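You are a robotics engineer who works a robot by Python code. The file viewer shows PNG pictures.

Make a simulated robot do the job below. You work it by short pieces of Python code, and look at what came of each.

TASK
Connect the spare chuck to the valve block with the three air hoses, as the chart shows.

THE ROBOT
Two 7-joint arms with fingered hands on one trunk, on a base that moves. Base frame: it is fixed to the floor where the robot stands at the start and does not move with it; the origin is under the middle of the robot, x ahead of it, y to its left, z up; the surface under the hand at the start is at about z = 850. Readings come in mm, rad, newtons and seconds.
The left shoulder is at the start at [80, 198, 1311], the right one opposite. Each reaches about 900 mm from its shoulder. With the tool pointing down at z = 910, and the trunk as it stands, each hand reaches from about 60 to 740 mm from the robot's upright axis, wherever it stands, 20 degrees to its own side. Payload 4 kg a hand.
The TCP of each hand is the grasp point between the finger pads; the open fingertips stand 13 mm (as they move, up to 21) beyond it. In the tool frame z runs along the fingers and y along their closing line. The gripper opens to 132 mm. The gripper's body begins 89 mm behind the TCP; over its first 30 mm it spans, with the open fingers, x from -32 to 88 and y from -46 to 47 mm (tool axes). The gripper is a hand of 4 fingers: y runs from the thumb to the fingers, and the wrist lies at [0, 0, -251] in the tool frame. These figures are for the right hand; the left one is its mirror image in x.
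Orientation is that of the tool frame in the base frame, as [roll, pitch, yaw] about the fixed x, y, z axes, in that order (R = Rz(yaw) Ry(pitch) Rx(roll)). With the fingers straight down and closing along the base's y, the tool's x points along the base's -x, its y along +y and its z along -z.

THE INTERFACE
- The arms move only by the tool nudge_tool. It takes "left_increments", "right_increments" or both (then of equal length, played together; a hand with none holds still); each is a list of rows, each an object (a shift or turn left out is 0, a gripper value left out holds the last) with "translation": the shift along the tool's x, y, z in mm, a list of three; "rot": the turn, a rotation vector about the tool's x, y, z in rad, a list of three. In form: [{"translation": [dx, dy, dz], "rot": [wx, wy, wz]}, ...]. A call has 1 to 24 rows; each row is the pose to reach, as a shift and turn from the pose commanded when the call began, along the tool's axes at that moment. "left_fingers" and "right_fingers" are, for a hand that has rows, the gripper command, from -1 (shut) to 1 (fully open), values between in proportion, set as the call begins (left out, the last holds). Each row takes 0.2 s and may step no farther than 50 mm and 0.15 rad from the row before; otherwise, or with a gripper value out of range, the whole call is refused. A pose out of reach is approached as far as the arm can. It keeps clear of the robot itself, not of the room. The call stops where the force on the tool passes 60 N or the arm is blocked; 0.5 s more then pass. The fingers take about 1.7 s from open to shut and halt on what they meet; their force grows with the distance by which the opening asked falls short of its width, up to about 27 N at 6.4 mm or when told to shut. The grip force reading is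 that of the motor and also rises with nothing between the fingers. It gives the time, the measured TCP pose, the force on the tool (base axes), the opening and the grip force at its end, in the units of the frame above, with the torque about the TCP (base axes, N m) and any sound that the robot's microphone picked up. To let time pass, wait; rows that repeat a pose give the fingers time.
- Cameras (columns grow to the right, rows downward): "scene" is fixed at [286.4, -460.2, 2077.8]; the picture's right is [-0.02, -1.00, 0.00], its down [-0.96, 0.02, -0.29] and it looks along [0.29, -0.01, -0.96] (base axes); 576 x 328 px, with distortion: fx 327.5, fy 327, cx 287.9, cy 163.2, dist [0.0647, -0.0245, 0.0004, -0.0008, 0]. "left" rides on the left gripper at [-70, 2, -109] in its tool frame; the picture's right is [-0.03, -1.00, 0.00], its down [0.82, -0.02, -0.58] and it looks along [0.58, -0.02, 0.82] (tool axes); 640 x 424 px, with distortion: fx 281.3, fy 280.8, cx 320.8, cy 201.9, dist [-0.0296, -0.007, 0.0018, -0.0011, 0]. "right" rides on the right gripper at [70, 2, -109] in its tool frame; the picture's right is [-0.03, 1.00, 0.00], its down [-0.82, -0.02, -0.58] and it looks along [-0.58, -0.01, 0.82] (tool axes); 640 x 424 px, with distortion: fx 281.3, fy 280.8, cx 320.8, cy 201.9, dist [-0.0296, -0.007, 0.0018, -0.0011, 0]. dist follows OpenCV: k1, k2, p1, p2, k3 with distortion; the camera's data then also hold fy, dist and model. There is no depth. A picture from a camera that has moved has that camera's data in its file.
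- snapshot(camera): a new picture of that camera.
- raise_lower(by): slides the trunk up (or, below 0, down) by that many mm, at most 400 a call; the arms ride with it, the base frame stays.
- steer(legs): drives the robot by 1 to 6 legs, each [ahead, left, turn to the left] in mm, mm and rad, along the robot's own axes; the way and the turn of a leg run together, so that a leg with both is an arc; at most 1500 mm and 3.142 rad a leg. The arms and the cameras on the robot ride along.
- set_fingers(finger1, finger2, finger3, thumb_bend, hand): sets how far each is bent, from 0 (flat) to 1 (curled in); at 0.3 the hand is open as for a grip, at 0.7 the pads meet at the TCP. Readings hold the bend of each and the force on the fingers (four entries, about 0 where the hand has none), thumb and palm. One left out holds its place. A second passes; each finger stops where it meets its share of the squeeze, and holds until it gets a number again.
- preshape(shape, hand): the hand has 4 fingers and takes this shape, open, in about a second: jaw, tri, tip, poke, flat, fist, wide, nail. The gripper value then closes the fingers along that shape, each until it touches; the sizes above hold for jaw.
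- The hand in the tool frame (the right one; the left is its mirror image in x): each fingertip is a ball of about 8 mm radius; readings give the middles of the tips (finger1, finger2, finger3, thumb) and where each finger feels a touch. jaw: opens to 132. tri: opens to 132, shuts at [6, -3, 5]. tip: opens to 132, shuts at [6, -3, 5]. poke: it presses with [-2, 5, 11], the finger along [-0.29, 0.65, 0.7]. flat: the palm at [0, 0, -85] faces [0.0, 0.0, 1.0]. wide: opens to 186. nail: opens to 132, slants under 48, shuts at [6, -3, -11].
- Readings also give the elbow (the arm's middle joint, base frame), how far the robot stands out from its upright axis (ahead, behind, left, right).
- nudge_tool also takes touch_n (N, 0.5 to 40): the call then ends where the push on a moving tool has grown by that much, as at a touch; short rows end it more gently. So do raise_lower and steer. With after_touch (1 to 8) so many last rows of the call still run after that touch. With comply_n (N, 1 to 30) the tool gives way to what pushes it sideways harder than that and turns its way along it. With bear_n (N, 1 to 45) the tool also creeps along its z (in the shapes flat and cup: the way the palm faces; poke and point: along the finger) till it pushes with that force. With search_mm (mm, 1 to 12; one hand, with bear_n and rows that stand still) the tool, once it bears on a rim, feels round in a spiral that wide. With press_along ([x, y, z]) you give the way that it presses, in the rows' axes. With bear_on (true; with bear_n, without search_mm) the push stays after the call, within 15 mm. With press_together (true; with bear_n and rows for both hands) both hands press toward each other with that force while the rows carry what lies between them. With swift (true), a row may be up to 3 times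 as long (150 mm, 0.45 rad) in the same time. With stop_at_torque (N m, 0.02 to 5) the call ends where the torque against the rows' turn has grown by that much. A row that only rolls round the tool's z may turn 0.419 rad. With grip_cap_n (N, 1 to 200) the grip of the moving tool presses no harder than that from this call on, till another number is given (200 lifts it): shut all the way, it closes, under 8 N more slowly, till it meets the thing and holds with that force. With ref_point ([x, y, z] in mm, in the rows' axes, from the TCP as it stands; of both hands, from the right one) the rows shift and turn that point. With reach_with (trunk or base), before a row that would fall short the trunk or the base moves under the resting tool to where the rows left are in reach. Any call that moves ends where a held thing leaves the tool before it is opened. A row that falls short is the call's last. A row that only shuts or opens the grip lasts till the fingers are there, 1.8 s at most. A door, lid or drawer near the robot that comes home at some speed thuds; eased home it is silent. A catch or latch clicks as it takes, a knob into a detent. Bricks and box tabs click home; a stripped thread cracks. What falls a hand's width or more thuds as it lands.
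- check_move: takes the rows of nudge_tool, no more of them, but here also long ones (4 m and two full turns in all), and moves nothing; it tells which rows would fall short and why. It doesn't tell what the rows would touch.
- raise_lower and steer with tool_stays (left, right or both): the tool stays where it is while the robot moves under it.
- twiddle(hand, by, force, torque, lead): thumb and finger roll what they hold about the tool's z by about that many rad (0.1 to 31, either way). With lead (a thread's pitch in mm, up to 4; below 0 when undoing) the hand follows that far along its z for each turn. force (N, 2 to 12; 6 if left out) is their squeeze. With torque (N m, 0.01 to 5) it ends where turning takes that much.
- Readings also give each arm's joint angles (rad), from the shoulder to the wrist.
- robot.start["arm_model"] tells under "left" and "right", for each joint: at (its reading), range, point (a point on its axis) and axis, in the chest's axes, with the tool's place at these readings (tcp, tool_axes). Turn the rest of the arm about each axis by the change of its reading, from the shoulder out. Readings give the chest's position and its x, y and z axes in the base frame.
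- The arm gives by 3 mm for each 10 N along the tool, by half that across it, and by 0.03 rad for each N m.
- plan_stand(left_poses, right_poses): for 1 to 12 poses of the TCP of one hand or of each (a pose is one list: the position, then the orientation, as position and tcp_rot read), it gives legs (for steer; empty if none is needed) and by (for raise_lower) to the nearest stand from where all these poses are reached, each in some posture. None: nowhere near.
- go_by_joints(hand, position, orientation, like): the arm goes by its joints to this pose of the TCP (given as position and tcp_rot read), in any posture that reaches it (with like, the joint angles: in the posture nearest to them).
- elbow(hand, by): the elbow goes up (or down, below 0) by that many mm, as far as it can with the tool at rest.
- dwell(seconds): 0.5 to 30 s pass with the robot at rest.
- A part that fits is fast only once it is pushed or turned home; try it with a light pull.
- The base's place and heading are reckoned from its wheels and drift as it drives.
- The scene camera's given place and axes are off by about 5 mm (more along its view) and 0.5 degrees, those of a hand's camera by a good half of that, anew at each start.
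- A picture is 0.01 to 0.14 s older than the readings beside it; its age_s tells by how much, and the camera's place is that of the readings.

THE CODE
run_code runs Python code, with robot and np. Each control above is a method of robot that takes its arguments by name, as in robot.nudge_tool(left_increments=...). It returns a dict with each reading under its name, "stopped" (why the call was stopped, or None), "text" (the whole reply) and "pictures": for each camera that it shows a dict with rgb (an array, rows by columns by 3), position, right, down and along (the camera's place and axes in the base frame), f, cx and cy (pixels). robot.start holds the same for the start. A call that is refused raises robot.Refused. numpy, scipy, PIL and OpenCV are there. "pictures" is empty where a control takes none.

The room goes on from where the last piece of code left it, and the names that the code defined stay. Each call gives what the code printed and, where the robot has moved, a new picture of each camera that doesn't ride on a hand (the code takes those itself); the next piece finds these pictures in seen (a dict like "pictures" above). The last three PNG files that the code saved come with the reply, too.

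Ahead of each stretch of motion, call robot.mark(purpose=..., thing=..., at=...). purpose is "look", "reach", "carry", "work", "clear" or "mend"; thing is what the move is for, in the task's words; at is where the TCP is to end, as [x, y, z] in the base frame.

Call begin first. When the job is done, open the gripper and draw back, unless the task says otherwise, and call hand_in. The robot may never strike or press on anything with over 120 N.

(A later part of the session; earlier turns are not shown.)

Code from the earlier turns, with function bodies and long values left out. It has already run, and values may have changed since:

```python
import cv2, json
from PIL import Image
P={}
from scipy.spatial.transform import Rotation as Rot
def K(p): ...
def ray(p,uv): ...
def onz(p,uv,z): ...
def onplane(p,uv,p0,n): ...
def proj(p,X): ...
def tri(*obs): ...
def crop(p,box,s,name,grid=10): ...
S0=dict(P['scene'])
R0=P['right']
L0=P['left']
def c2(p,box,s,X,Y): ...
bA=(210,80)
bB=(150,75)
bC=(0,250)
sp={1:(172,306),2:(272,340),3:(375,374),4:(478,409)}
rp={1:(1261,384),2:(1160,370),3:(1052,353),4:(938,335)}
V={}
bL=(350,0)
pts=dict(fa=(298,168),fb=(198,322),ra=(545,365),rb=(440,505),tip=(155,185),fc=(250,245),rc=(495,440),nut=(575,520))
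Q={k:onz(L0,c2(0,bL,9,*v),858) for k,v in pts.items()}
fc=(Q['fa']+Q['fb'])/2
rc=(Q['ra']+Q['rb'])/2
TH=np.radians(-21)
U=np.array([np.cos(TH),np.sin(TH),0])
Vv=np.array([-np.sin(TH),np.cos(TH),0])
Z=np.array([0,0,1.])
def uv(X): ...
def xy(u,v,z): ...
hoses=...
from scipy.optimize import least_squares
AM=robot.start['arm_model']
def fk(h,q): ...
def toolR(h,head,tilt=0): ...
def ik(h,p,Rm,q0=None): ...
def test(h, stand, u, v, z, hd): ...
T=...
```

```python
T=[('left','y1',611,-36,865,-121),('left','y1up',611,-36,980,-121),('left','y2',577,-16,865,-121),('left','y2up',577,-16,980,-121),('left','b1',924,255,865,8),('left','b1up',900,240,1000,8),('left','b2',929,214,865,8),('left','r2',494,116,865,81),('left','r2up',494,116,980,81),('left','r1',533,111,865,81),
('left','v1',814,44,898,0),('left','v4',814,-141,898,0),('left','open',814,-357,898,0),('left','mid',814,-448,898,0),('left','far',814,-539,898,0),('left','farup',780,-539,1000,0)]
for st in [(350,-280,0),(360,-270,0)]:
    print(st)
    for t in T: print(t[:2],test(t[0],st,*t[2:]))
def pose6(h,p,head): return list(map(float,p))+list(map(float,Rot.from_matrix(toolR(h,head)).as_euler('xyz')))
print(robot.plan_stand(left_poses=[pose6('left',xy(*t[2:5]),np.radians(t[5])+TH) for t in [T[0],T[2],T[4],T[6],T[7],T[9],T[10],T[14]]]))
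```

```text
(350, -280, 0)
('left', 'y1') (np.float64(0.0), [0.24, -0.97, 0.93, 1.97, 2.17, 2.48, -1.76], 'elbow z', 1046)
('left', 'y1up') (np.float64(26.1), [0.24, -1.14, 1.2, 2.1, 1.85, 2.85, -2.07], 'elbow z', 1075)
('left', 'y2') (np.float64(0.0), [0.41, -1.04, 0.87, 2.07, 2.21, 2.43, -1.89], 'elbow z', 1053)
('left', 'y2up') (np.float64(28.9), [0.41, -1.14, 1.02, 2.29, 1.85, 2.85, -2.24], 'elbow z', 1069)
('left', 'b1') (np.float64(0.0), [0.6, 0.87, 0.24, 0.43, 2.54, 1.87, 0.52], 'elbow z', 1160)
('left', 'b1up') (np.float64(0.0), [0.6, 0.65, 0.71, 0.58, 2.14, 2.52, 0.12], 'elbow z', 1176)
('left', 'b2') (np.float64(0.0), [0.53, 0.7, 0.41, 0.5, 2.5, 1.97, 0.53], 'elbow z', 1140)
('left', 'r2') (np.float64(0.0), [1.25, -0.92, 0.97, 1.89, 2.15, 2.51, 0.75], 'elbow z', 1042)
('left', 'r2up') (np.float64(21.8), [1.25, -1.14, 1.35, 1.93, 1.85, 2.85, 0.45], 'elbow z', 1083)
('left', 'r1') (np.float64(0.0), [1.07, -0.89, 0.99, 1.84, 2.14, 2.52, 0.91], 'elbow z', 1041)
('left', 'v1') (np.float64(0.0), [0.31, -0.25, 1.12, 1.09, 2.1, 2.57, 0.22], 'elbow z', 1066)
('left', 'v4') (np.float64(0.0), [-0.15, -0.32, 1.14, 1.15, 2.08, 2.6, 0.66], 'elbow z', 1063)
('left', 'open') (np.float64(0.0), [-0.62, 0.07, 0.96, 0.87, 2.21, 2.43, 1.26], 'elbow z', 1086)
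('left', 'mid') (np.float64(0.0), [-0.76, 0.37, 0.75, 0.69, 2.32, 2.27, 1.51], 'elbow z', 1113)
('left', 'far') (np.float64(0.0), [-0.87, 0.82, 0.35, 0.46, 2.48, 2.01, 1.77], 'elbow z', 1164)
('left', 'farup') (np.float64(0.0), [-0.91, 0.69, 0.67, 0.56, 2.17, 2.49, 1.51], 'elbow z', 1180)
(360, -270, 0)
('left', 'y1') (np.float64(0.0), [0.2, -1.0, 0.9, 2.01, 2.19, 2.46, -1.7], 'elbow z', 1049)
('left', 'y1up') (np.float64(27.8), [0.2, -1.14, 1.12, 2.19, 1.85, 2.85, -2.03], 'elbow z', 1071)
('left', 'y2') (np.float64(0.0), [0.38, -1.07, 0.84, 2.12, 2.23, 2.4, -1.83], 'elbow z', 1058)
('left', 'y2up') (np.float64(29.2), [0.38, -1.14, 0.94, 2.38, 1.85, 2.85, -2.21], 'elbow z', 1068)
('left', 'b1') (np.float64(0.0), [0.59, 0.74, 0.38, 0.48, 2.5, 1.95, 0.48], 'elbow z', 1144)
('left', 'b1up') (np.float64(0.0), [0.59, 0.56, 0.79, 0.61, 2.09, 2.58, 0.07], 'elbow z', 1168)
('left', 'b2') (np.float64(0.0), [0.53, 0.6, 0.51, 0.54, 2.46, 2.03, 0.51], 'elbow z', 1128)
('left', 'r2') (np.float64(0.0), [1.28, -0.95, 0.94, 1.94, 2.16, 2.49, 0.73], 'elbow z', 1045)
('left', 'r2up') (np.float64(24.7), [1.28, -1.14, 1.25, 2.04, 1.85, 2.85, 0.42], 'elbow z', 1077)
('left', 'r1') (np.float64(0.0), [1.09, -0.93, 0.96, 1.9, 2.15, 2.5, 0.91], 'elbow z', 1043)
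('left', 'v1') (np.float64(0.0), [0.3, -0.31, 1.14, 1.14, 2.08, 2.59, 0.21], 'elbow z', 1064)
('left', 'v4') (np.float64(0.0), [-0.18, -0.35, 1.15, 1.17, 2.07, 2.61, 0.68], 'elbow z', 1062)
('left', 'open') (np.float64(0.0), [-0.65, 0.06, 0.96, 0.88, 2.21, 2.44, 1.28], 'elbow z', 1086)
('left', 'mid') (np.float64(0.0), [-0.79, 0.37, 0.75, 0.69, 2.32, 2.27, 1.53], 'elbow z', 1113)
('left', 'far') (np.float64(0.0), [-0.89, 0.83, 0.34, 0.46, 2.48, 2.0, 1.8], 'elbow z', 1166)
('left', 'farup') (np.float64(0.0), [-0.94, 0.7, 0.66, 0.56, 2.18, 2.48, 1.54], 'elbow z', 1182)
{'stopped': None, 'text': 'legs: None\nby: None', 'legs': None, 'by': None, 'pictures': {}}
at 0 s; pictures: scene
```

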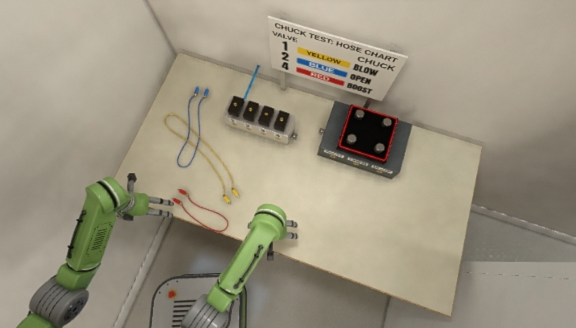

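```python
last=dict(robot.start)
def cur(h,r=None):
    r=r or last
    return np.array(r[h+'_position'],float),Rot.from_euler('xyz',r[h+'_tcp_rot']).as_matrix()
def rows_from(p0,R0_,poses):
    return [dict(translation=(R0_.T@(np.array(p)-p0)).tolist(),rot=Rot.from_matrix(R0_.T@Rm).as_rotvec().tolist()) for p,Rm in poses]
p0,Rl=cur('left')
st=(350,-275,0)
def rel(t,st): return (np.array([t[2]-st[0]+3,t[3]-st[1]-1,t[4]-st[2]]),toolR('left',np.radians(t[5])))
d={t[1]:t for t in T}
for seq in (['y1'],['y2'],['y1','v1'],['y1','v1','b1'],['y1','v1','far'],['y1','v1','r2'],['y1','v1','r1'],['y1','v1','mid']):
    r=robot.check_move(left_increments=rows_from(p0,Rl,[rel(d[s],st) for s in seq]))
    print(seq,r['text'])
for seq in (['y1','y2','v1','b1'],['y2','far'],['b1','far'],['r2','y2','far']):
    print(seq,robot.plan_stand(left_poses=[pose6('left',xy(*d[s][2:5]),np.radians(d[s][5])+TH) for s in seq])['text'])
```

```text
['y1'] left hand would fall short: row 1 (row 1: the arm would meet the robot's body; short by 31.0 mm and 0.105 rad; another posture of the arm reaches the last pose; with reach_with the robot looks for a place from which the rows are in reach)
left fingertips at the last pose, as now bent (base frame): [[210.0, 293.0, 858.0], [191.0, 262.0, 858.0], [318.0, 186.0, 859.0], [337.0, 216.0, 859.0]]
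['y2'] left hand would fall short: row 1 (row 1: the arm would meet the robot's body; short by 62.0 mm and 0.175 rad; no clear posture reaches the last pose from here; it does with the base 71.0 mm ahead and 71.0 to the left; it does with the tool turned by [0.262, 0.07, 0.0] rad about the base axes; with reach_with the robot looks for a place from which the rows are in reach)
left fingertips at the last pose, as now bent (base frame): [[176.0, 313.0, 858.0], [157.0, 282.0, 858.0], [284.0, 206.0, 859.0], [303.0, 236.0, 859.0]]
['y1', 'v1'] left hand would fall short: row 1, 2 (row 1: the arm would meet the robot's body; short by 31.0 mm and 0.105 rad; another posture of the arm reaches the last pose; with reach_with the robot looks for a place from which the rows are in reach)
left fingertips at the last pose, as now bent (base frame): [[449.0, 245.0, 892.0], [485.0, 245.0, 892.0], [485.0, 393.0, 892.0], [449.0, 393.0, 892.0]]
['y1', 'v1', 'b1'] left hand would fall short: row 1, 2, 3 (row 1: the arm would meet the robot's body; short by 31.0 mm and 0.105 rad; another posture of the arm reaches the last pose; with reach_with the robot looks for a place from which the rows are in reach)
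left fingertips at the last pose, as now bent (base frame): [[570.0, 454.0, 859.0], [605.0, 459.0, 859.0], [585.0, 606.0, 859.0], [549.0, 601.0, 859.0]]
['y1', 'v1', 'far'] left hand would fall short: row 1, 2, 3 (row 1: the arm would meet the robot's body; short by 31.0 mm and 0.105 rad; another posture of the arm reaches the last pose; with reach_with the robot looks for a place from which the rows are in reach)
left fingertips at the last pose, as now bent (base frame): [[448.0, -338.0, 893.0], [484.0, -338.0, 893.0], [485.0, -190.0, 893.0], [449.0, -190.0, 893.0]]
['y1', 'v1', 'r2'] left hand would fall short: row 1, 2, 3 (row 1: the arm would meet the robot's body; short by 31.0 mm and 0.105 rad; another posture of the arm reaches the last pose; with reach_with the robot looks for a place from which the rows are in reach)
left fingertips at the last pose, as now bent (base frame): [[217.0, 362.0, 858.0], [223.0, 397.0, 858.0], [77.0, 421.0, 858.0], [71.0, 385.0, 858.0]]
['y1', 'v1', 'r1'] left hand would fall short: row 1, 2, 3 (row 1: the arm would meet the robot's body; short by 31.0 mm and 0.105 rad; another posture of the arm reaches the last pose; with reach_with the robot looks for a place from which the rows are in reach)
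left fingertips at the last pose, as now bent (base frame): [[256.0, 357.0, 859.0], [262.0, 392.0, 859.0], [116.0, 416.0, 858.0], [110.0, 380.0, 858.0]]
['y1', 'v1', 'mid'] left hand would fall short: row 1, 2, 3 (row 1: the arm would meet the robot's body; short by 31.0 mm and 0.105 rad; another posture of the arm reaches the last pose; with reach_with the robot looks for a place from which the rows are in reach)
left fingertips at the last pose, as now bent (base frame): [[449.0, -247.0, 893.0], [485.0, -247.0, 893.0], [485.0, -99.0, 893.0], [449.0, -99.0, 893.0]]
['y1', 'y2', 'v1', 'b1'] legs: [[375.0, -150.0, 0.0]]
by: -100.0
['y2', 'far'] legs: [[225.0, -600.0, 0.0]]
by: 0.0
['b1', 'far'] legs: [[300.0, -450.0, 0.0], [0.0, 0.0, -0.524]]
by: -200.0
['r2', 'y2', 'far'] legs: [[225.0, -600.0, 0.0]]
by: 0.0
at 0 s; pictures: scene
```

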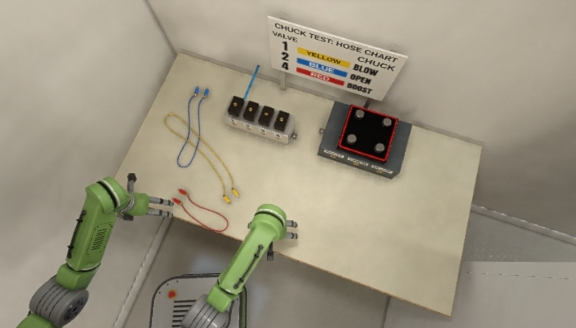

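```python
def chk(st,seq):
    r=robot.check_move(left_increments=rows_from(p0,Rl,[rel(s,st) for s in seq]))
    t=r['text'].split('\n')[0];return t[:150]
up=lambda t,z:(t[0],t[1],t[2],t[3],z,t[5])
for st in [(270,-380,0),(250,-400,0),(270,-380,50),(350,-275,100)]:
    print(st)
    for seq in ([up(d['y1'],960),d['y1']],[up(d['y2'],960),d['y2']],[up(d['v1'],960),d['v1']],[up(d['v1'],960),up(d['r2'],960),d['r2']],[up(d['v1'],960),up(d['far'],980),d['far']],):
        print('  ',seq[-1][1],chk(st,seq))
st=(350,-275,0)
for seq in ([up(d['v1'],1000),up(d['b1'],1000),d['b1']],[up(d['v1'],960),up(d['open'],980),d['open']],[up(d['v1'],960),('','pre',700,-18,960,0)]):
    print('  ',seq[-1][1],chk(st,seq))
```

```text
(270, -380, 0)
   y1 left hand would fall short: row 1, 2 (row 1: the arm would meet the robot's body; short by 123.0 mm and 0.349 rad; another posture of the arm reaches 
   y2 left hand would fall short: row 1, 2 (row 1: the arm would meet the robot's body; short by 150.0 mm and 0.384 rad; another posture of the arm reaches 
   v1 every row is in reach
   r2 left hand would fall short: row 2, 3 (row 2: joint 3, 7 at its end (1 is at the shoulder); short by 139.0 mm and 2.059 rad; another posture of the arm
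   far every row is in reach
(250, -400, 0)
   y1 left hand would fall short: row 1, 2 (row 1: the arm would meet the robot's body; short by 137.0 mm and 0.367 rad; another posture of the arm reaches 
   y2 left hand would fall short: row 1, 2 (row 1: the arm would meet the robot's body; short by 165.0 mm and 0.419 rad; another posture of the arm reaches 
   v1 every row is in reach
   r2 left hand would fall short: row 2, 3 (row 2: joint 3, 7 at its end (1 is at the shoulder); short by 135.0 mm and 2.007 rad; another posture of the arm
   far every row is in reach
(270, -380, 50)
   y1 left hand would fall short: row 1, 2 (row 1: the arm would meet the robot's body; short by 124.0 mm and 0.349 rad; another posture of the arm reaches 
   y2 left hand would fall short: row 1, 2 (row 1: the arm would meet the robot's body; short by 151.0 mm and 0.384 rad; another posture of the arm reaches 
   v1 every row is in reach
   r2 left hand would fall short: row 2, 3 (row 2: joint 3, 7 at its end (1 is at the shoulder); short by 128.0 mm and 1.885 rad; another posture of the arm
   far every row is in reach
(350, -275, 100)
   y1 left hand would fall short: row 1, 2 (row 1: the arm would meet the robot's body; short by 31.0 mm and 0.105 rad; the last pose is in reach with the t
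   y2 left hand would fall short: row 1, 2 (row 1: the arm would meet the robot's body; short by 61.0 mm and 0.157 rad; no clear posture reaches the last po
   v1 every row is in reach
   r2 left hand would fall short: row 2, 3 (row 2: the arm would meet the robot's body; short by 138.0 mm and 2.059 rad; another posture of the arm reaches 
   far left hand would fall short: row 3 (row 3: the arm is stretched; short by 17.0 mm and 0.0 rad; the last pose is in reach with the trunk moved by -50.0 
   b1 left hand would fall short: row 2, 3 (row 2: joint 4, 7 at its end (1 is at the shoulder); short by 111.0 mm and 2.862 rad; another posture of the arm
   open every row is in reach
   pre left hand would fall short: row 2 (row 2: the arm would meet the robot's body; short by 53.0 mm and 0.0 rad; the last pose is in reach with the trunk
at 0 s; pictures: scene
```

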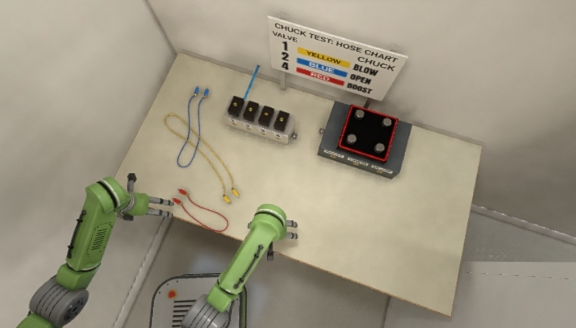

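```python
import re
sh=np.array([80.6,198.3,0])
def pol(az,r,z,hd): return (sh+np.array([r*np.cos(az),r*np.sin(az),z]),toolR('left',np.radians(hd)))
for z in (865,930,980):
  out=[]
  for az in (-0.9,-0.5,-0.2,0,0.3,0.5,0.7,0.9,1.2):
    seq=[pol(-0.5,500,z,-121),pol((az-.5)/2,500,z,-80),pol(az,500,z,-60),pol(az,100,z,-60)]
    t=robot.check_move(left_increments=rows_from(p0,Rl,seq))['text']
    m=re.search(r'row (\d): (.*?); short by ([\d.]+)',t)
    out.append((az,(m.group(1),m.group(2)[:22],100+float(m.group(3))) if m else 'ok'))
  print(z);[print('  ',o) for o in out]
```

```text
865
   (-0.9, 'ok')
   (-0.5, 'ok')
   (-0.2, 'ok')
   (0, 'ok')
   (0.3, ('4', 'the arm would meet the', 210.0))
   (0.5, ('4', 'the arm would meet the', 211.0))
   (0.7, ('4', 'the arm would meet the', 233.0))
   (0.9, ('4', 'the arm would meet the', 167.0))
   (1.2, 'ok')
930
   (-0.9, 'ok')
   (-0.5, 'ok')
   (-0.2, 'ok')
   (0, 'ok')
   (0.3, ('4', 'the arm would meet the', 310.0))
   (0.5, ('4', 'the arm would meet the', 313.0))
   (0.7, ('4', 'the arm would meet the', 310.0))
   (0.9, ('4', 'the arm would meet the', 285.0))
   (1.2, 'ok')
980
   (-0.9, ('4', 'joint 3, 6 at its end ', 348.0))
   (-0.5, ('4', 'joint 3, 6 at its end ', 346.0))
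   (-0.2, ('4', 'joint 3, 6 at its end ', 345.0))
   (0, ('4', 'joint 3, 6 at its end ', 345.0))
   (0.3, ('4', 'joint 3, 6 at its end ', 343.0))
   (0.5, ('4', 'joint 3, 6 at its end ', 344.0))
   (0.7, ('4', 'joint 3, 6 at its end ', 342.0))
   (0.9, ('4', 'joint 3, 6 at its end ', 339.0))
   (1.2, ('4', 'joint 3, 6 at its end ', 336.0))
at 0 s; pictures: scene
```

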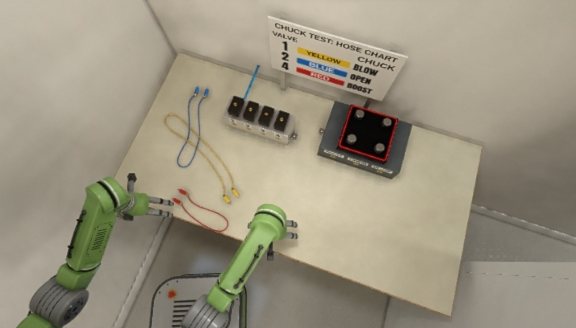

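```python
from scipy.interpolate import PchipInterpolator, CubicSpline
LOG=[];PICS=[]
def upd(r):
    global last
    last={k:v for k,v in r.items() if k!='pictures'};LOG.append(last);return r
def heading(h,Rm):
    f=Rm[:,0]*(1 if h=='left' else -1);return np.arctan2(f[1],f[0])
def show(r,h='left'):
    p,Rm=cur(h,r)
    print('t',r['time'],'stopped',r['stopped'],'pos',p,'uvz',uv(p),'head',round(np.degrees(heading(h,Rm)),2),'z-axis',Rm[:,2].round(3).tolist())
    print('   F',r[h+'_wrist_force'],'T',r[h+'_wrist_torque'],'gap',r[h+'_finger_gap'],'grip',r[h+'_grasp_force'],'ff',r[h+'_finger forces'])
    print('   tips',r[h+'_fingertips'],'q',r[h+'_joint angles'])
    extra=[l for l in r['text'].split('\n') if not re.match(r'(left|right)_(position|tcp_rot|wrist_force|wrist_torque|finger_gap|grasp_force|shape|bend|finger forces|fingertips|joint angles|elbow):|time|stands out|chest axes',l)]
    print('   ',extra)
def plan(h,wps,vmax=44,wmax=.14,ease=True):
    """wps: list of (pos, heading[rad, unwrapped against the present]); smooth path"""
    p0,R0_=cur(h);h0=heading(h,R0_)
    h0+=2*np.pi*np.round((HEAD[h]-h0)/(2*np.pi))
    W=np.array([np.r_[p0,h0]]+[np.r_[p,hd] for p,hd in wps])
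    c=lambda D:np.maximum(np.linalg.norm(D[:,:3],axis=1)/vmax,np.abs(D[:,3])/wmax)
    s=np.r_[0,np.cumsum(np.maximum(c(np.diff(W,axis=0)),1e-3))]
    D=PchipInterpolator(s,W)(np.linspace(0,s[-1],600))
    L=np.r_[0,np.cumsum(c(np.diff(D,axis=0))+1e-9)]
    for n in range(1,200):
        w=np.ones(n)
        if ease and n>=4: w[0]=.5;w[-1]=.35;w[-2]=.7
        if w.sum()>=L[-1]: break
    t=np.cumsum(w)/w.sum()*L[-1]
    Q=np.array([np.interp(t,L,D[:,i]) for i in range(4)]).T
    return [(q[:3],toolR(h,q[3])) for q in Q],W[-1,3]
HEAD={'left':-np.pi}
def go(h,wps,fingers=None,vmax=44,wmax=.14,check=True,dry=False,**kw):
    poses,hend=plan(h,wps,vmax,wmax)
    if len(poses)>24 and dry is False: print('long path',len(poses))
    r=None
    while poses:
        p0,R0_=cur(h);part=poses[:24];poses=poses[24:]
        rows=rows_from(p0,R0_,part)
        if check or dry:
            t=robot.check_move(**{h+'_increments':rows})['text']
            if dry: print(len(rows),t);return
            if 'every row is in reach' not in t: print('NOT RUN',t);return r
        a={h+'_increments':rows}
        if fingers is not None: a[h+'_fingers']=float(fingers)
        r=upd(robot.nudge_tool(**a,**kw))
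        if r['stopped']: break
    hd=heading(h,cur(h)[1]);HEAD[h]=hd+2*np.pi*np.round((hend-hd)/(2*np.pi))
    show(r,h);return r
def snap(c='left',name=None,s=2):
    p=robot.snapshot(camera=c)['pictures'][c];p=dict(p);p['tcp']=cur(c) if c!='scene' else None;PICS.append(p)
    if name: 
        im=Image.fromarray(p['rgb']);im.resize((im.width*s,im.height*s),Image.LANCZOS).save(name)
    return p
robot.mark(purpose='reach',thing='yellow hose',at=[405,125,958])
r=go('left',[(np.array([405,125,958.]),np.radians(-121))])
L1=snap('left','a.png')
```

```text
t 2.8 stopped None pos [404.5 126.2 958.7] uvz [332.41 262.78 958.7 ] head -121.07 z-axis [-0.002, -0.002, -1.0]
   F [-0.3, -0.5, 0.4] T [-0.01, -0.02, -0.02] gap 132.0 grip 0.0 ff [0.1, 0.1, 0.0, 0.1, 0.0, 0.0]
   tips [[-18.5, 73.9, 4.8], [17.0, 74.0, 5.8], [18.1, -73.3, 5.0], [-18.4, -73.9, 4.9]] q [-0.216, -0.672, 1.518, 1.216, 1.829, 2.88, -1.639]
    ["left joints allow a turn about the tool's z of: [1.571, -4.538]", 'trunk travel left (down, up): [-720.0, 120.0]', 'robot x, y, heading: [2.9, -1.5, 0.002]', 'chest position: [1.1, 0.5, 1312.1]']
at 3 s; pictures: scene, a.png
```

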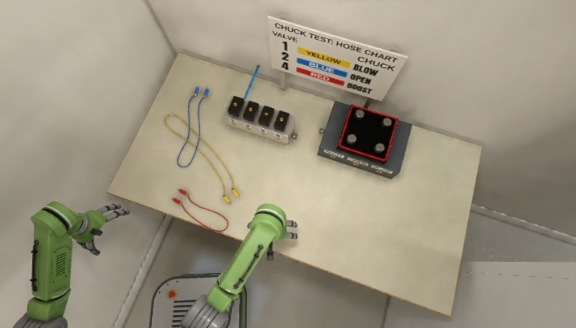

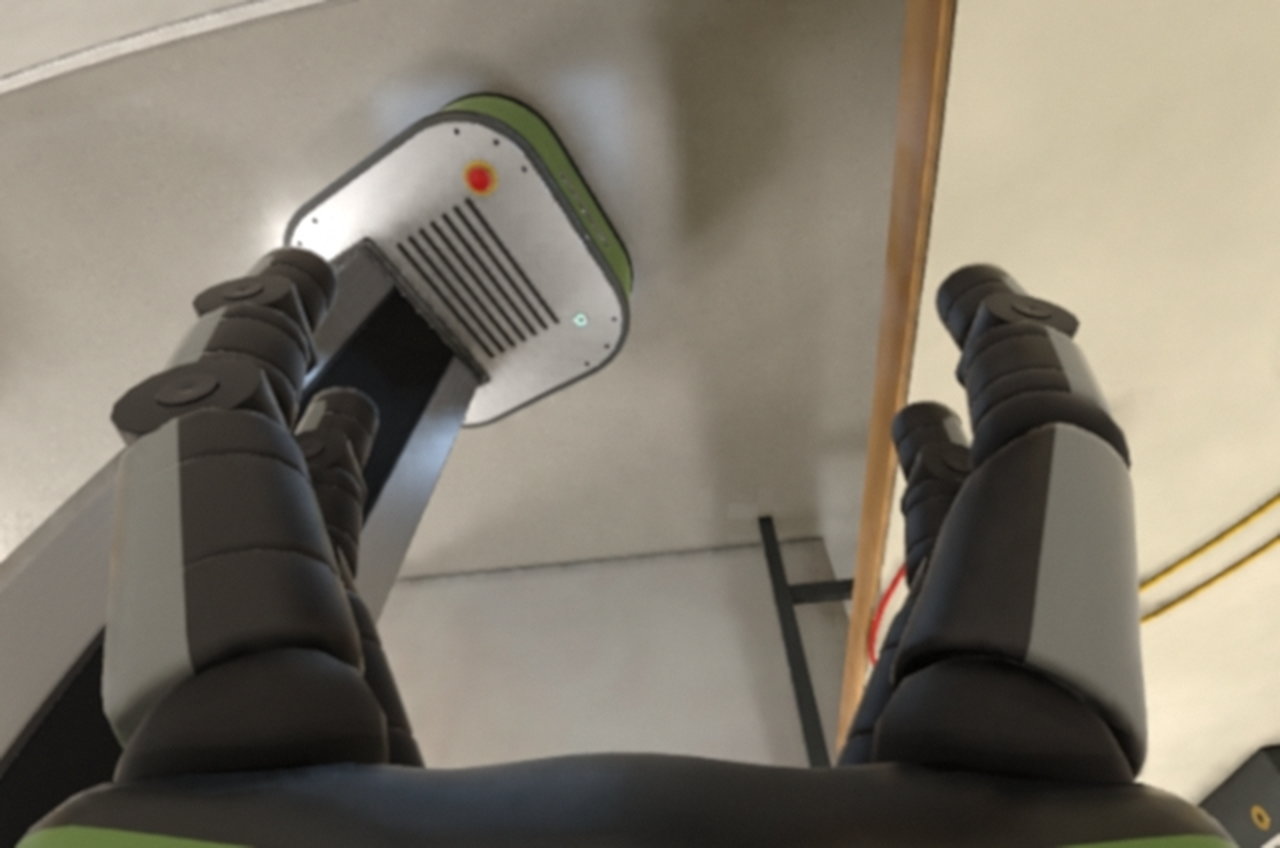

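```python
for q in [(383,259),(200,289),(300,278),(410,268),(440,200),(447,100)]: print(q,uv(onz(L1,q,0)))
for q in [(390,295),(383,327),(575,263),(466,262)]: print('scene',q,uv(onz(S0,q,0)),uv(onz(S0,q,600)),uv(onz(S0,q,850)))
R1=snap('right','b.png')
S1=snap('scene');crop(S1,(330,180,576,328),5,'c.png',20)
```

```text
(383, 259) [ 503.51 -844.76    0.  ]
(200, 289) [-589.91 -944.23    0.  ]
(300, 278) [  26.15 -931.66    0.  ]
(410, 268) [ 652.33 -941.18    0.  ]
(440, 200) [ 776.28 -488.27    0.  ]
(447, 100) [762.54 -24.24   0.  ]
scene (390, 295) [ 460.12 -950.07    0.  ] [ 452.09 -770.15  600.  ] [ 448.74 -695.18  850.  ]
scene (383, 327) [ 283.93 -953.15    0.  ] [ 326.78 -772.34  600.  ] [ 344.63 -697.    850.  ]
scene (575, 263) [ 1007.64 -1915.39     0.  ] [  841.5  -1456.72   600.  ] [  772.28 -1265.6    850.  ]
scene (466, 262) [  794.13 -1326.31     0.  ] [  689.65 -1037.74   600.  ] [ 646.11 -917.5   850.  ]
at 3 s; pictures: b.png, c.png
```

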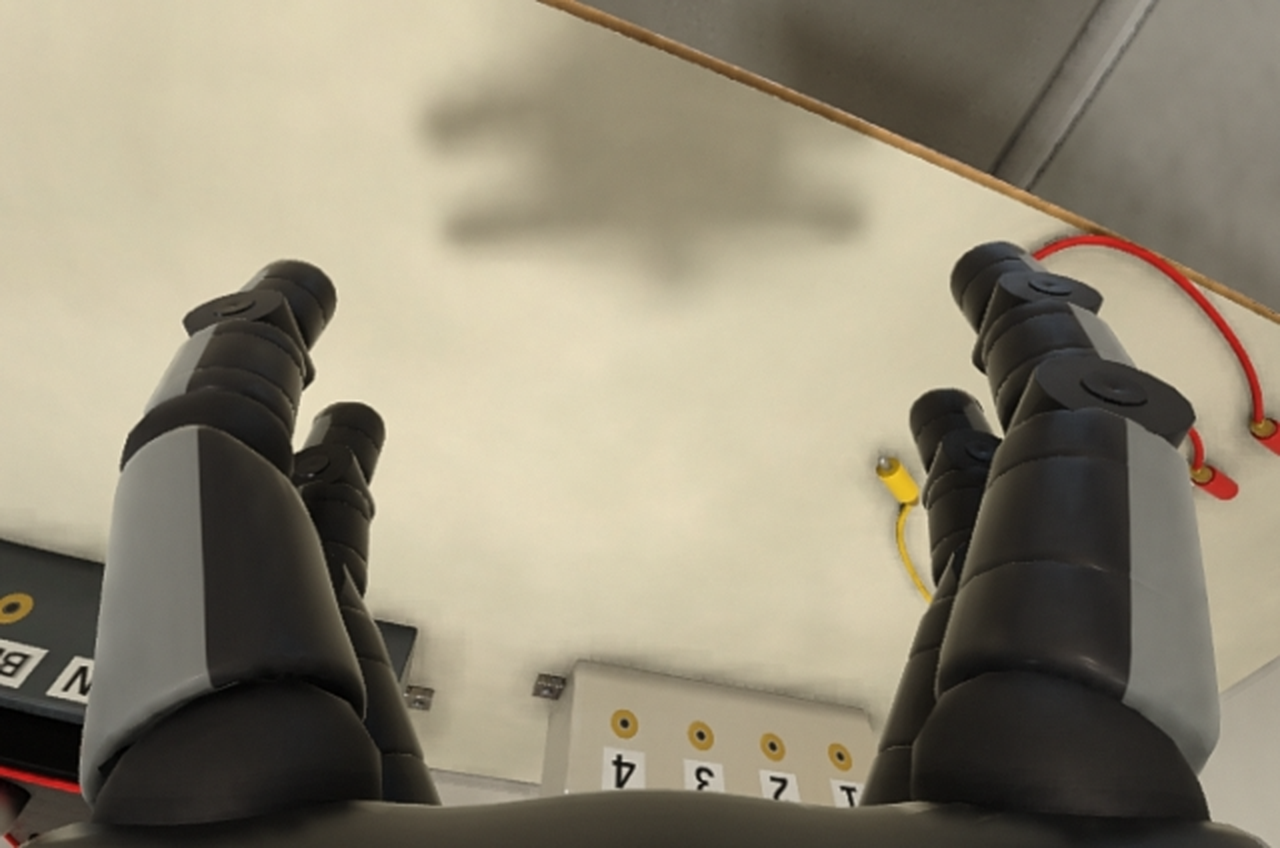

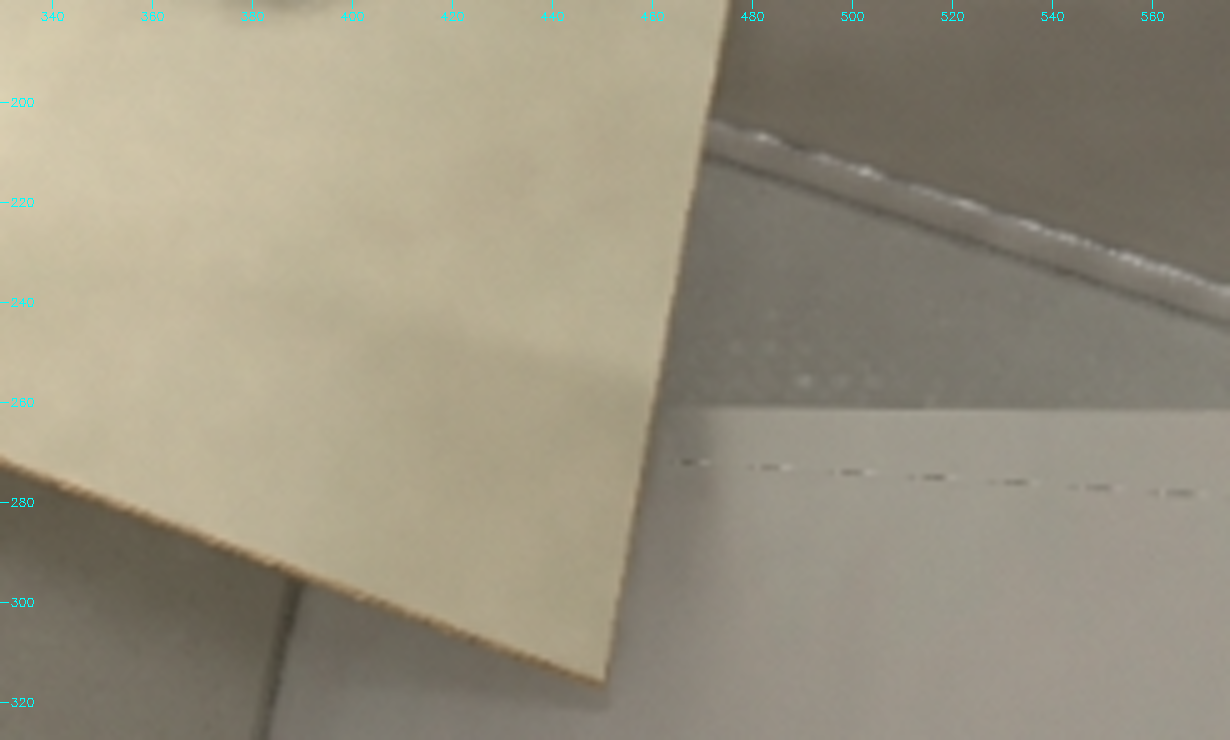

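```python
def leg_to(u,v,head_tab):
    x,y,th=last['robot x, y, heading'];G=xy(u,v,0)[:2]-np.array([x,y]);dth=np.radians(head_tab)+TH-th
    a=-(th+dth/2);Rm=np.array([[np.cos(a),-np.sin(a)],[np.sin(a),np.cos(a)]])
    k=(dth/2)/np.sin(dth/2) if abs(dth)>1e-6 else 1
    b=Rm@G*k;return [float(b[0]),float(b[1]),float(dth)]
lg=leg_to(300,-400,10);print(lg)
robot.mark(purpose='reach',thing='yellow hose',at=[557,-436,958])
r=upd(robot.steer(legs=[lg]));show(r);show(r,'right')
HEAD['left']=heading('left',cur('left')[1])
L2=snap('left','a.png');R2=snap('right','b.png')
```

```text
[178.979367497119, -465.316731027121, -0.19398621771937627]
t 6.0 stopped None pos [ 552.5 -417.8  957.9] uvz [ 665.53 -192.05  957.9 ] head -131.55 z-axis [-0.002, -0.003, -1.0]
   F [0.0, 0.7, 0.6] T [0.0, -0.03, 0.01] gap 132.0 grip 0.0 ff [0.1, 0.0, 0.0, 0.0, 0.1, 0.0]
   tips [[-18.5, 73.9, 4.8], [17.0, 74.0, 5.8], [18.1, -73.3, 5.0], [-18.4, -73.9, 4.9]] q [-0.216, -0.674, 1.52, 1.216, 1.829, 2.88, -1.641]
    ['trunk travel left (down, up): [-723.0, 117.0]', 'robot x, y, heading: [134.2, -469.9, -0.184]', 'chest position: [133.8, -468.7, 1312.9]']
t 6.0 stopped None pos [ 427.1 -947.5  987.5] uvz [ 738.29 -731.51  987.5 ] head -10.46 z-axis [-0.001, 0.001, -1.0]
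   F [0.0, -0.3, 0.3] T [0.02, 0.02, -0.03] gap 131.9 grip 0.0 ff [0.1, 0.0, 0.1, 0.0, 0.0, 0.1]
   tips [[18.4, 73.4, 4.4], [-17.6, 74.4, 4.8], [-17.8, -73.8, 4.4], [17.8, -73.9, 5.2]] q [0.635, -0.536, 1.649, 0.944, 1.85, 2.857, -0.356]
    ['trunk travel left (down, up): [-723.0, 117.0]', 'robot x, y, heading: [134.2, -469.9, -0.184]', 'chest position: [133.8, -468.7, 1312.9]']
at 6 s; pictures: scene, a.png, b.png
```

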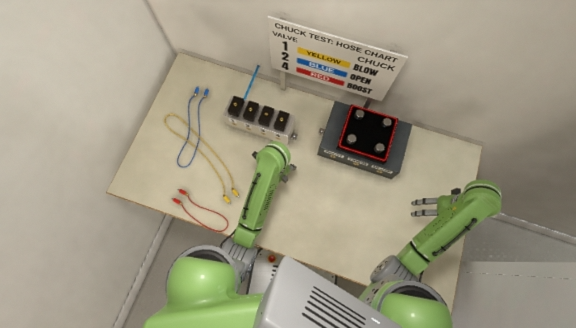

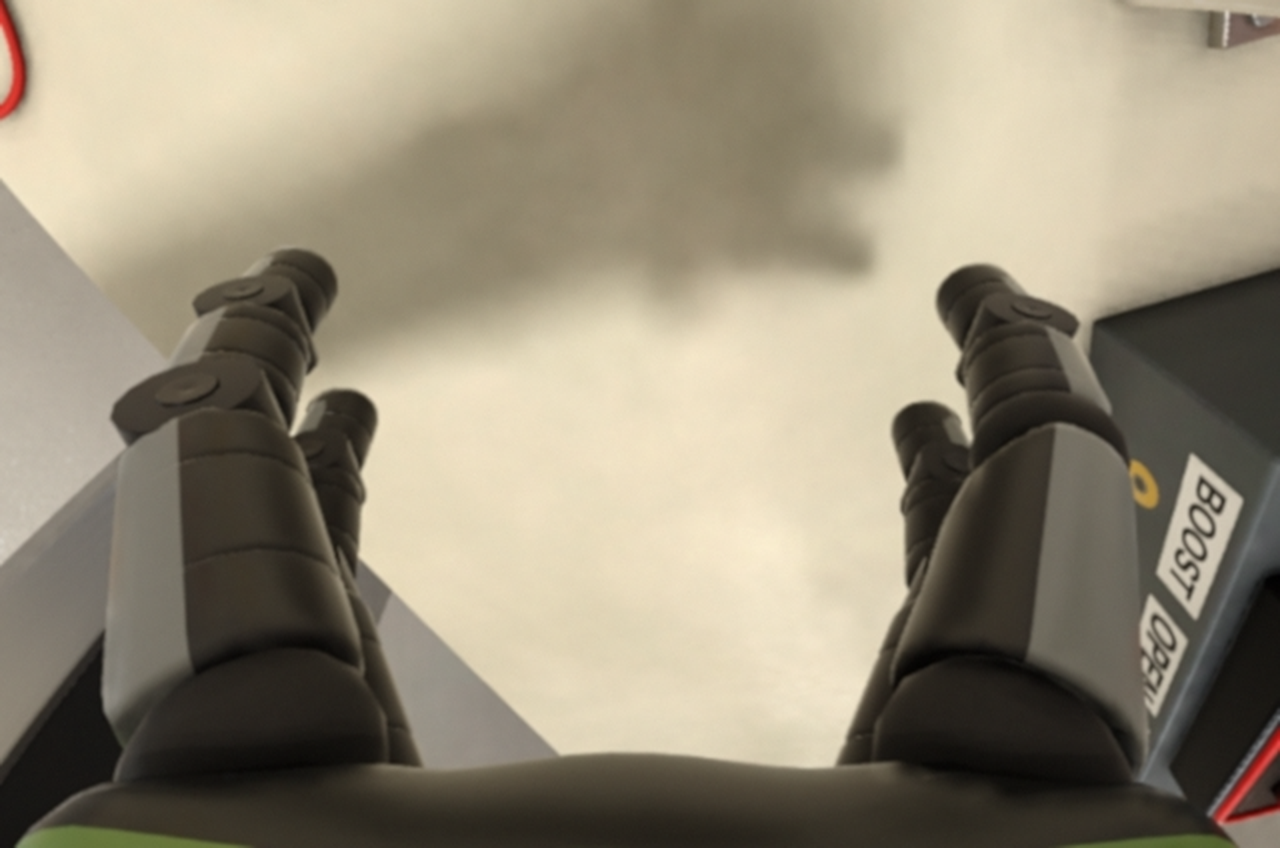

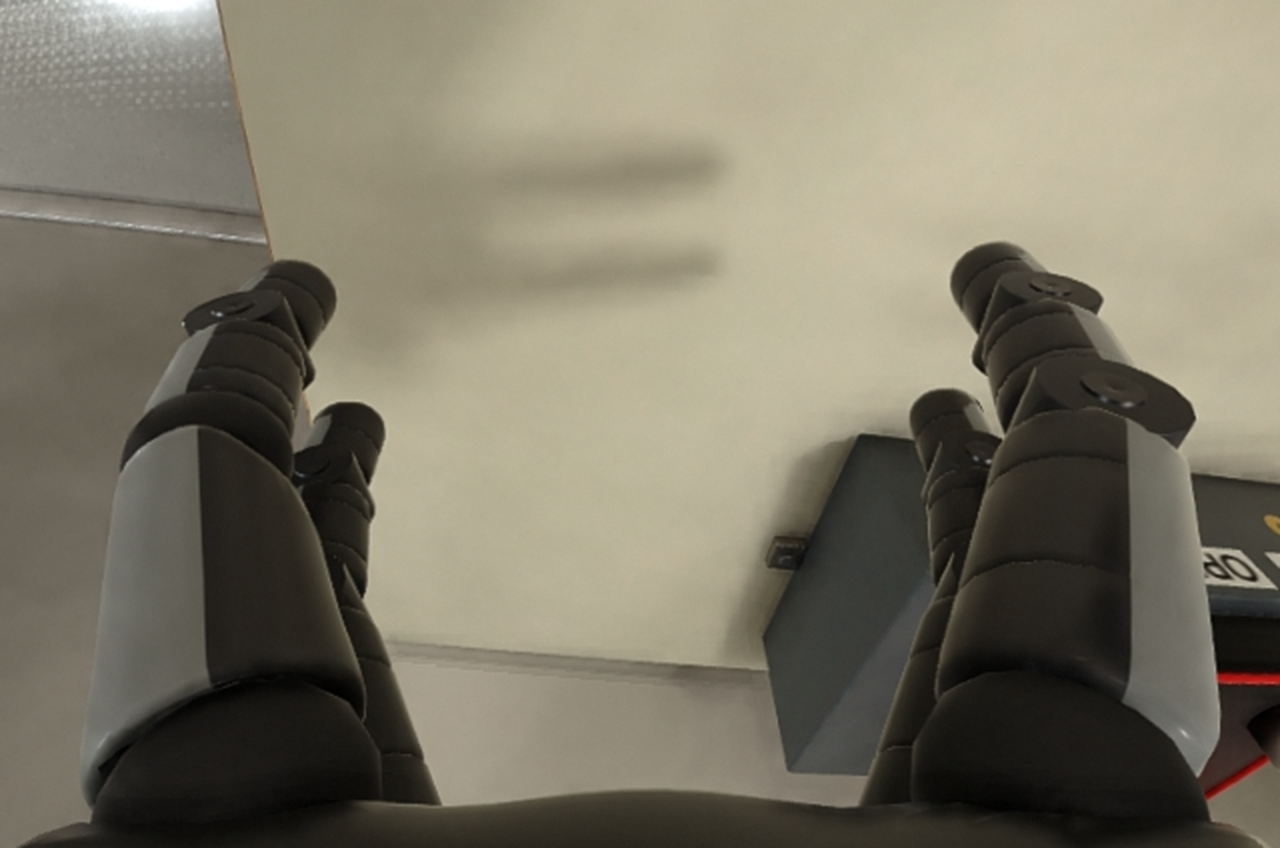

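```python
gv=lambda gap: gap/66-1
robot.mark(purpose='reach',thing='yellow hose, valve end',at=[558,-251,864])
r=go('left',[(np.array([560,-300,925.]),np.radians(-139)),(np.array([561,-249,900.]),np.radians(-142))],fingers=gv(26),vmax=30)
L3=snap('left','a.png')
```

```text
NOT RUN left hand would fall short: row 5 (row 5: the arm would meet the robot's body; short by 10.0 mm and 0.017 rad; another posture of the arm reaches the last pose; with reach_with the robot looks for a place from which the rows are in reach)
left fingertips at the last pose, as now bent (base frame): [[530.0, -182.0, 896.0], [502.0, -204.0, 896.0], [593.0, -321.0, 896.0], [621.0, -299.0, 896.0]]
at 6 s; pictures: scene, a.png
```

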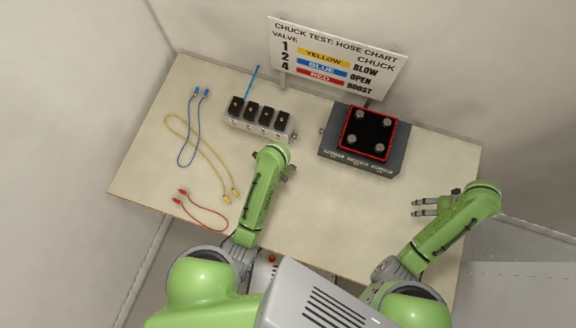

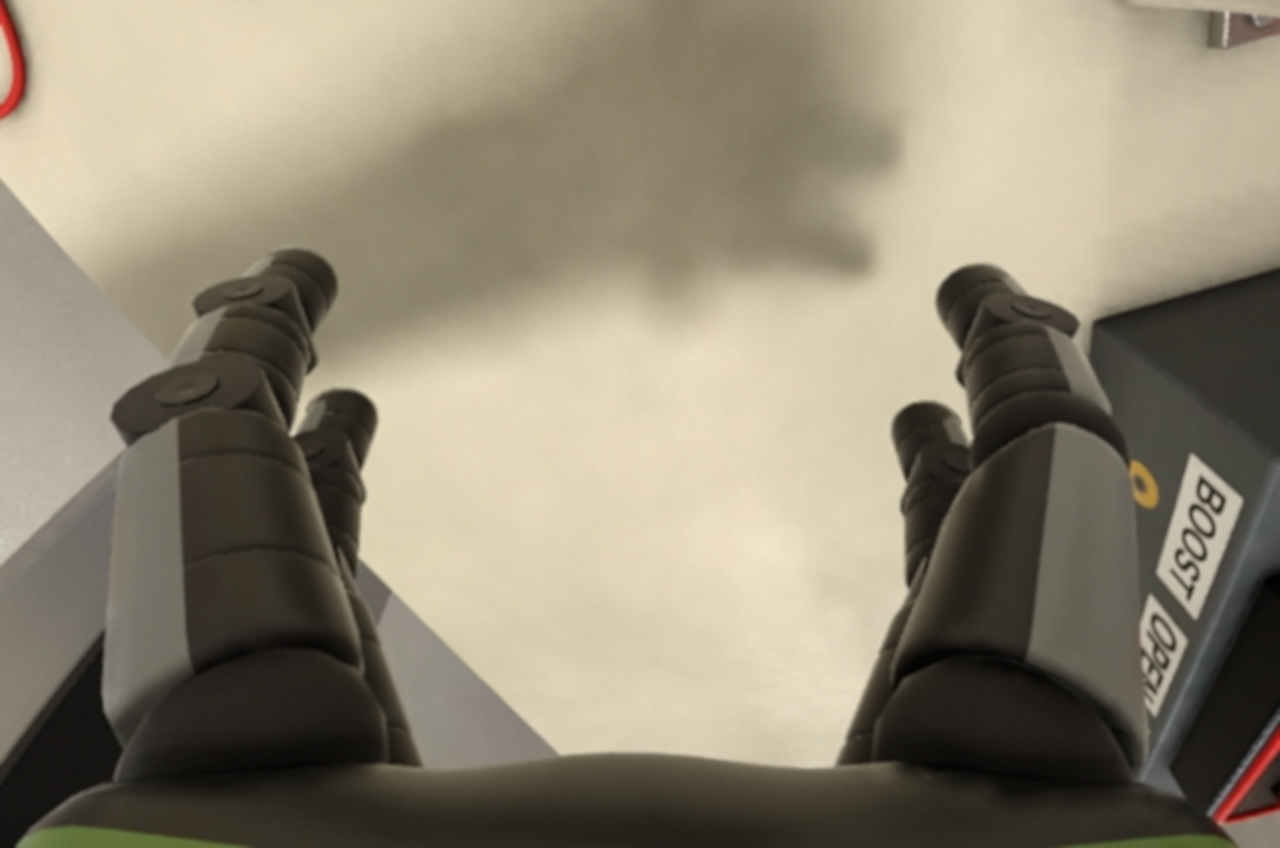

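```python
def test_path(wps,dz=0):
    p0,R0_=cur('left')
    poses=[(np.array(p,float)-[0,0,dz],toolR('left',np.radians(h))) for p,h in wps]
    return robot.check_move(left_increments=rows_from(p0,R0_,poses))['text'].split('\n')[0][:200]
y1=[558,-251];y2=[533,-221]
for dz in (0,25,50):
    print(dz)
    print(' y1',test_path([([560,-330,910],-137),(y1+[900],-142),(y1+[866],-142),(y1+[900],-142),(xy(680,0,930),-80),(xy(770,44,900),-21),(xy(814,44,899),-21)],dz))
    print(' y2',test_path([(xy(770,44,930),-100),(xy(770,44,930),-21),(xy(680,10,930),-80),(y2+[900],-139),(y2+[866],-139),(y2+[900],-139),(xy(640,-200,930),-80),(xy(760,-539,910),-21),(xy(818,-539,899),-21)],dz))
    print(' r',test_path([(xy(770,44,930),-80),(xy(600,60,930),0),(xy(494,116,900),60),(xy(494,116,866),60),(xy(494,116,900),60),(xy(760,-141,910),-21),(xy(533,111,900),60)],dz))
```

```text
0
 y1 left hand would fall short: row 2 (row 2: the arm would meet the robot's body; short by 58.0 mm and 0.07 rad; another posture of the arm reaches the last pose; with reach_with the robot looks for a pl
 y2 left hand would fall short: row 4, 7, 8, 9 (row 4: the arm would meet the robot's body; short by 26.0 mm and 0.244 rad; another posture of the arm reaches the last pose; with reach_with the robot look
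 r left hand would fall short: row 3, 4, 5, 6, 7 (row 3: the arm would meet the robot's body; short by 52.0 mm and 2.182 rad; another posture of the arm reaches the last pose; with reach_with the robot l
25
 y1 every row is in reach
 y2 left hand would fall short: row 4 (row 4: the arm would meet the robot's body; short by 5.0 mm and 0.052 rad; another posture of the arm reaches the last pose; with reach_with the robot looks for a pl
 r left hand would fall short: row 3, 4, 5, 6, 7 (row 3: the arm would meet the robot's body; short by 50.0 mm and 2.094 rad; another posture of the arm reaches the last pose; with reach_with the robot l
50
 y1 every row is in reach
 y2 every row is in reach
 r left hand would fall short: row 3, 4, 5, 6, 7 (row 3: the arm would meet the robot's body; short by 48.0 mm and 2.025 rad; another posture of the arm reaches the last pose; with reach_with the robot l
at 6 s; pictures: scene
```

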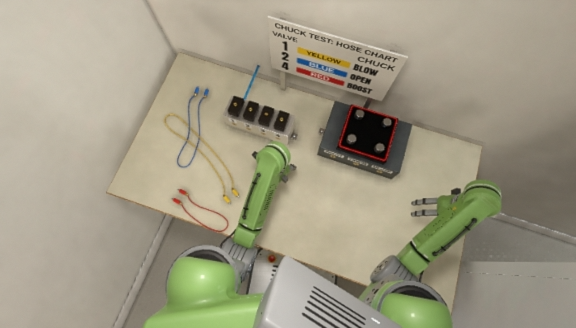

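```python
robot.mark(purpose='reach',thing='yellow hose, valve end',at=[558,-251,864])
r=upd(robot.raise_lower(by=50,tool_stays='left'));show(r)
r=go('left',[(np.array([560,-300,920.]),np.radians(-139)),(np.array([561,-249,900.]),np.radians(-142))],fingers=gv(26),vmax=30)
L3=snap('left','a.png')
```

```text
t 7.4 stopped None pos [ 553.5 -419.8  957.6] uvz [ 667.18 -193.56  957.6 ] head -131.55 z-axis [-0.001, -0.002, -1.0]
   F [-0.9, -0.2, 0.0] T [-0.04, -0.01, 0.0] gap 132.0 grip 0.0 ff [0.1, 0.0, 0.0, 0.0, 0.0, 0.0]
   tips [[-18.5, 73.9, 4.8], [17.0, 74.0, 5.8], [18.1, -73.3, 5.0], [-18.4, -73.9, 4.9]] q [-0.216, -0.581, 1.253, 1.347, 1.979, 2.717, -1.491]
    ['trunk travel left (down, up): [-773.0, 67.0]', 'robot x, y, heading: [134.2, -470.1, -0.184]', 'chest position: [134.4, -471.8, 1359.1]']
t 9.4 stopped None pos [ 560.5 -248.6  901. ] uvz [612.36 -31.22 901.  ] head -141.86 z-axis [-0.002, -0.001, -1.0]
   F [-1.1, -0.3, -0.1] T [0.0, -0.01, -0.02] gap 27.9 grip 0.0 ff [0.1, 0.1, 0.1, 0.0, 0.1, 0.0]
   tips [[-17.6, 21.5, 6.2], [17.4, 22.5, 5.9], [17.8, -22.1, 6.0], [-18.5, -24.4, 6.9]] q [0.319, -0.648, 1.162, 1.347, 2.251, 2.372, -1.932]
    ["left joints allow a turn about the tool's z of: [0.873, -5.236]", 'trunk travel left (down, up): [-773.0, 67.0]', 'robot x, y, heading: [134.2, -470.1, -0.184]', 'chest position: [134.3, -471.0, 1361.6]']
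at 9 s; pictures: scene, a.png
```

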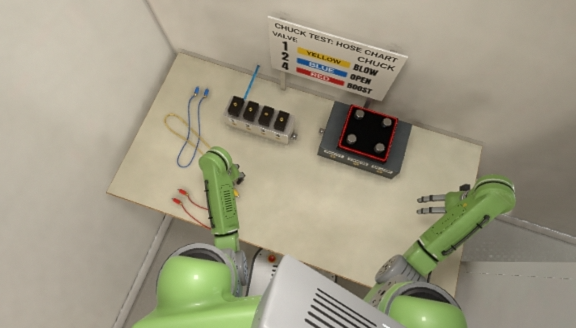

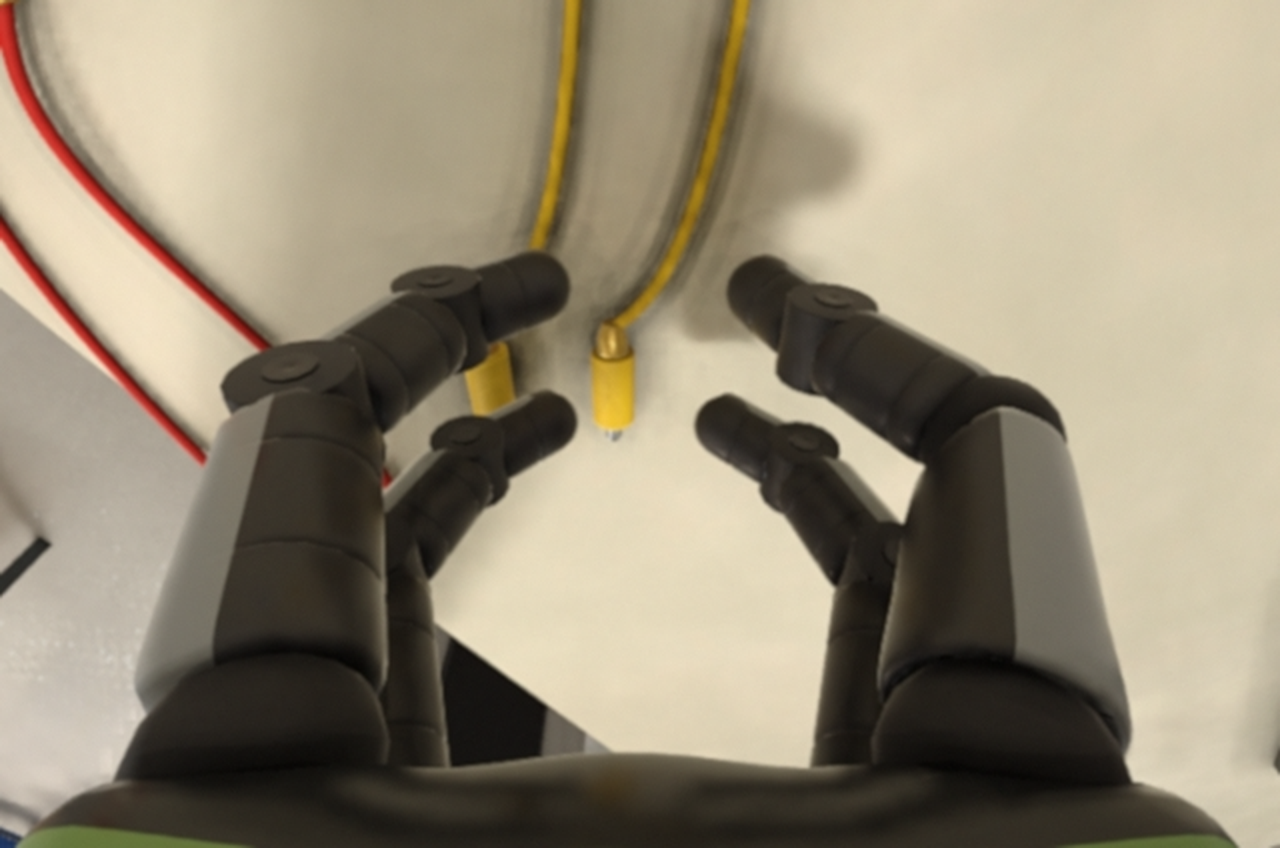

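```python
def camtool(p):
    t,Rm=p['tcp'];return Rm.T@(np.array(p['position'])-t),Rm.T@np.array([p['right'],p['down'],p['along']]).T
print(*camtool(L3),sep='\n');print(*camtool(L2),sep='\n')
def avg(c='left',n=4):
    ps=[robot.snapshot(camera=c)['pictures'][c] for i in range(n)]
    p=dict(ps[-1]);p['rgb']=np.mean([q['rgb'].astype(float) for q in ps],0).round().astype(np.uint8);p['tcp']=cur(c) if c!='scene' else None;PICS.append(p);return p
L3=avg()
def overlay(p,box,s,name,circles=(),pts=(),lines=(),grid=10):
    crop(p,box,s,name,grid);im=np.array(Image.open(name))
    f=lambda q:(int(round((q[0]-box[0]+.5)*s)),int(round((q[1]-box[1]+.5)*s)))
    for X,rad in circles:
        d=X-np.array(p['position']);d/=np.linalg.norm(d);a=np.cross(d,Z);a/=np.linalg.norm(a);b=np.cross(d,a)
        q=proj(p,[X+rad*(a*np.cos(t)+b*np.sin(t)) for t in np.linspace(0,6.283,40)])
        for k in q: cv2.circle(im,f(k),1,(0,255,0),-1)
    for X in pts: cv2.drawMarker(im,f(proj(p,X)[0]),(255,0,255),cv2.MARKER_CROSS,10,1)
    for Ls in lines:
        cv2.polylines(im,[np.array([f(k) for k in proj(p,Ls)])],False,(0,255,255),1)
    Image.fromarray(im).save(name)
t,Rm=L3['tcp']
overlay(L3,(240,115,400,235),8,'a.png',circles=[(t+Rm@np.array(k),8) for k in last['left_fingertips']])
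crop(L3,(285,150,330,230),12,'b.png',5)
```

```text
[ -69.75    2.22 -108.54]
[[-0.03  0.82  0.58]
 [-1.   -0.02 -0.01]
 [ 0.   -0.58  0.82]]
[ -70.21    2.55 -109.28]
[[-0.03  0.82  0.58]
 [-1.   -0.02 -0.02]
 [-0.   -0.58  0.82]]
at 9 s; pictures: a.png, b.png
```

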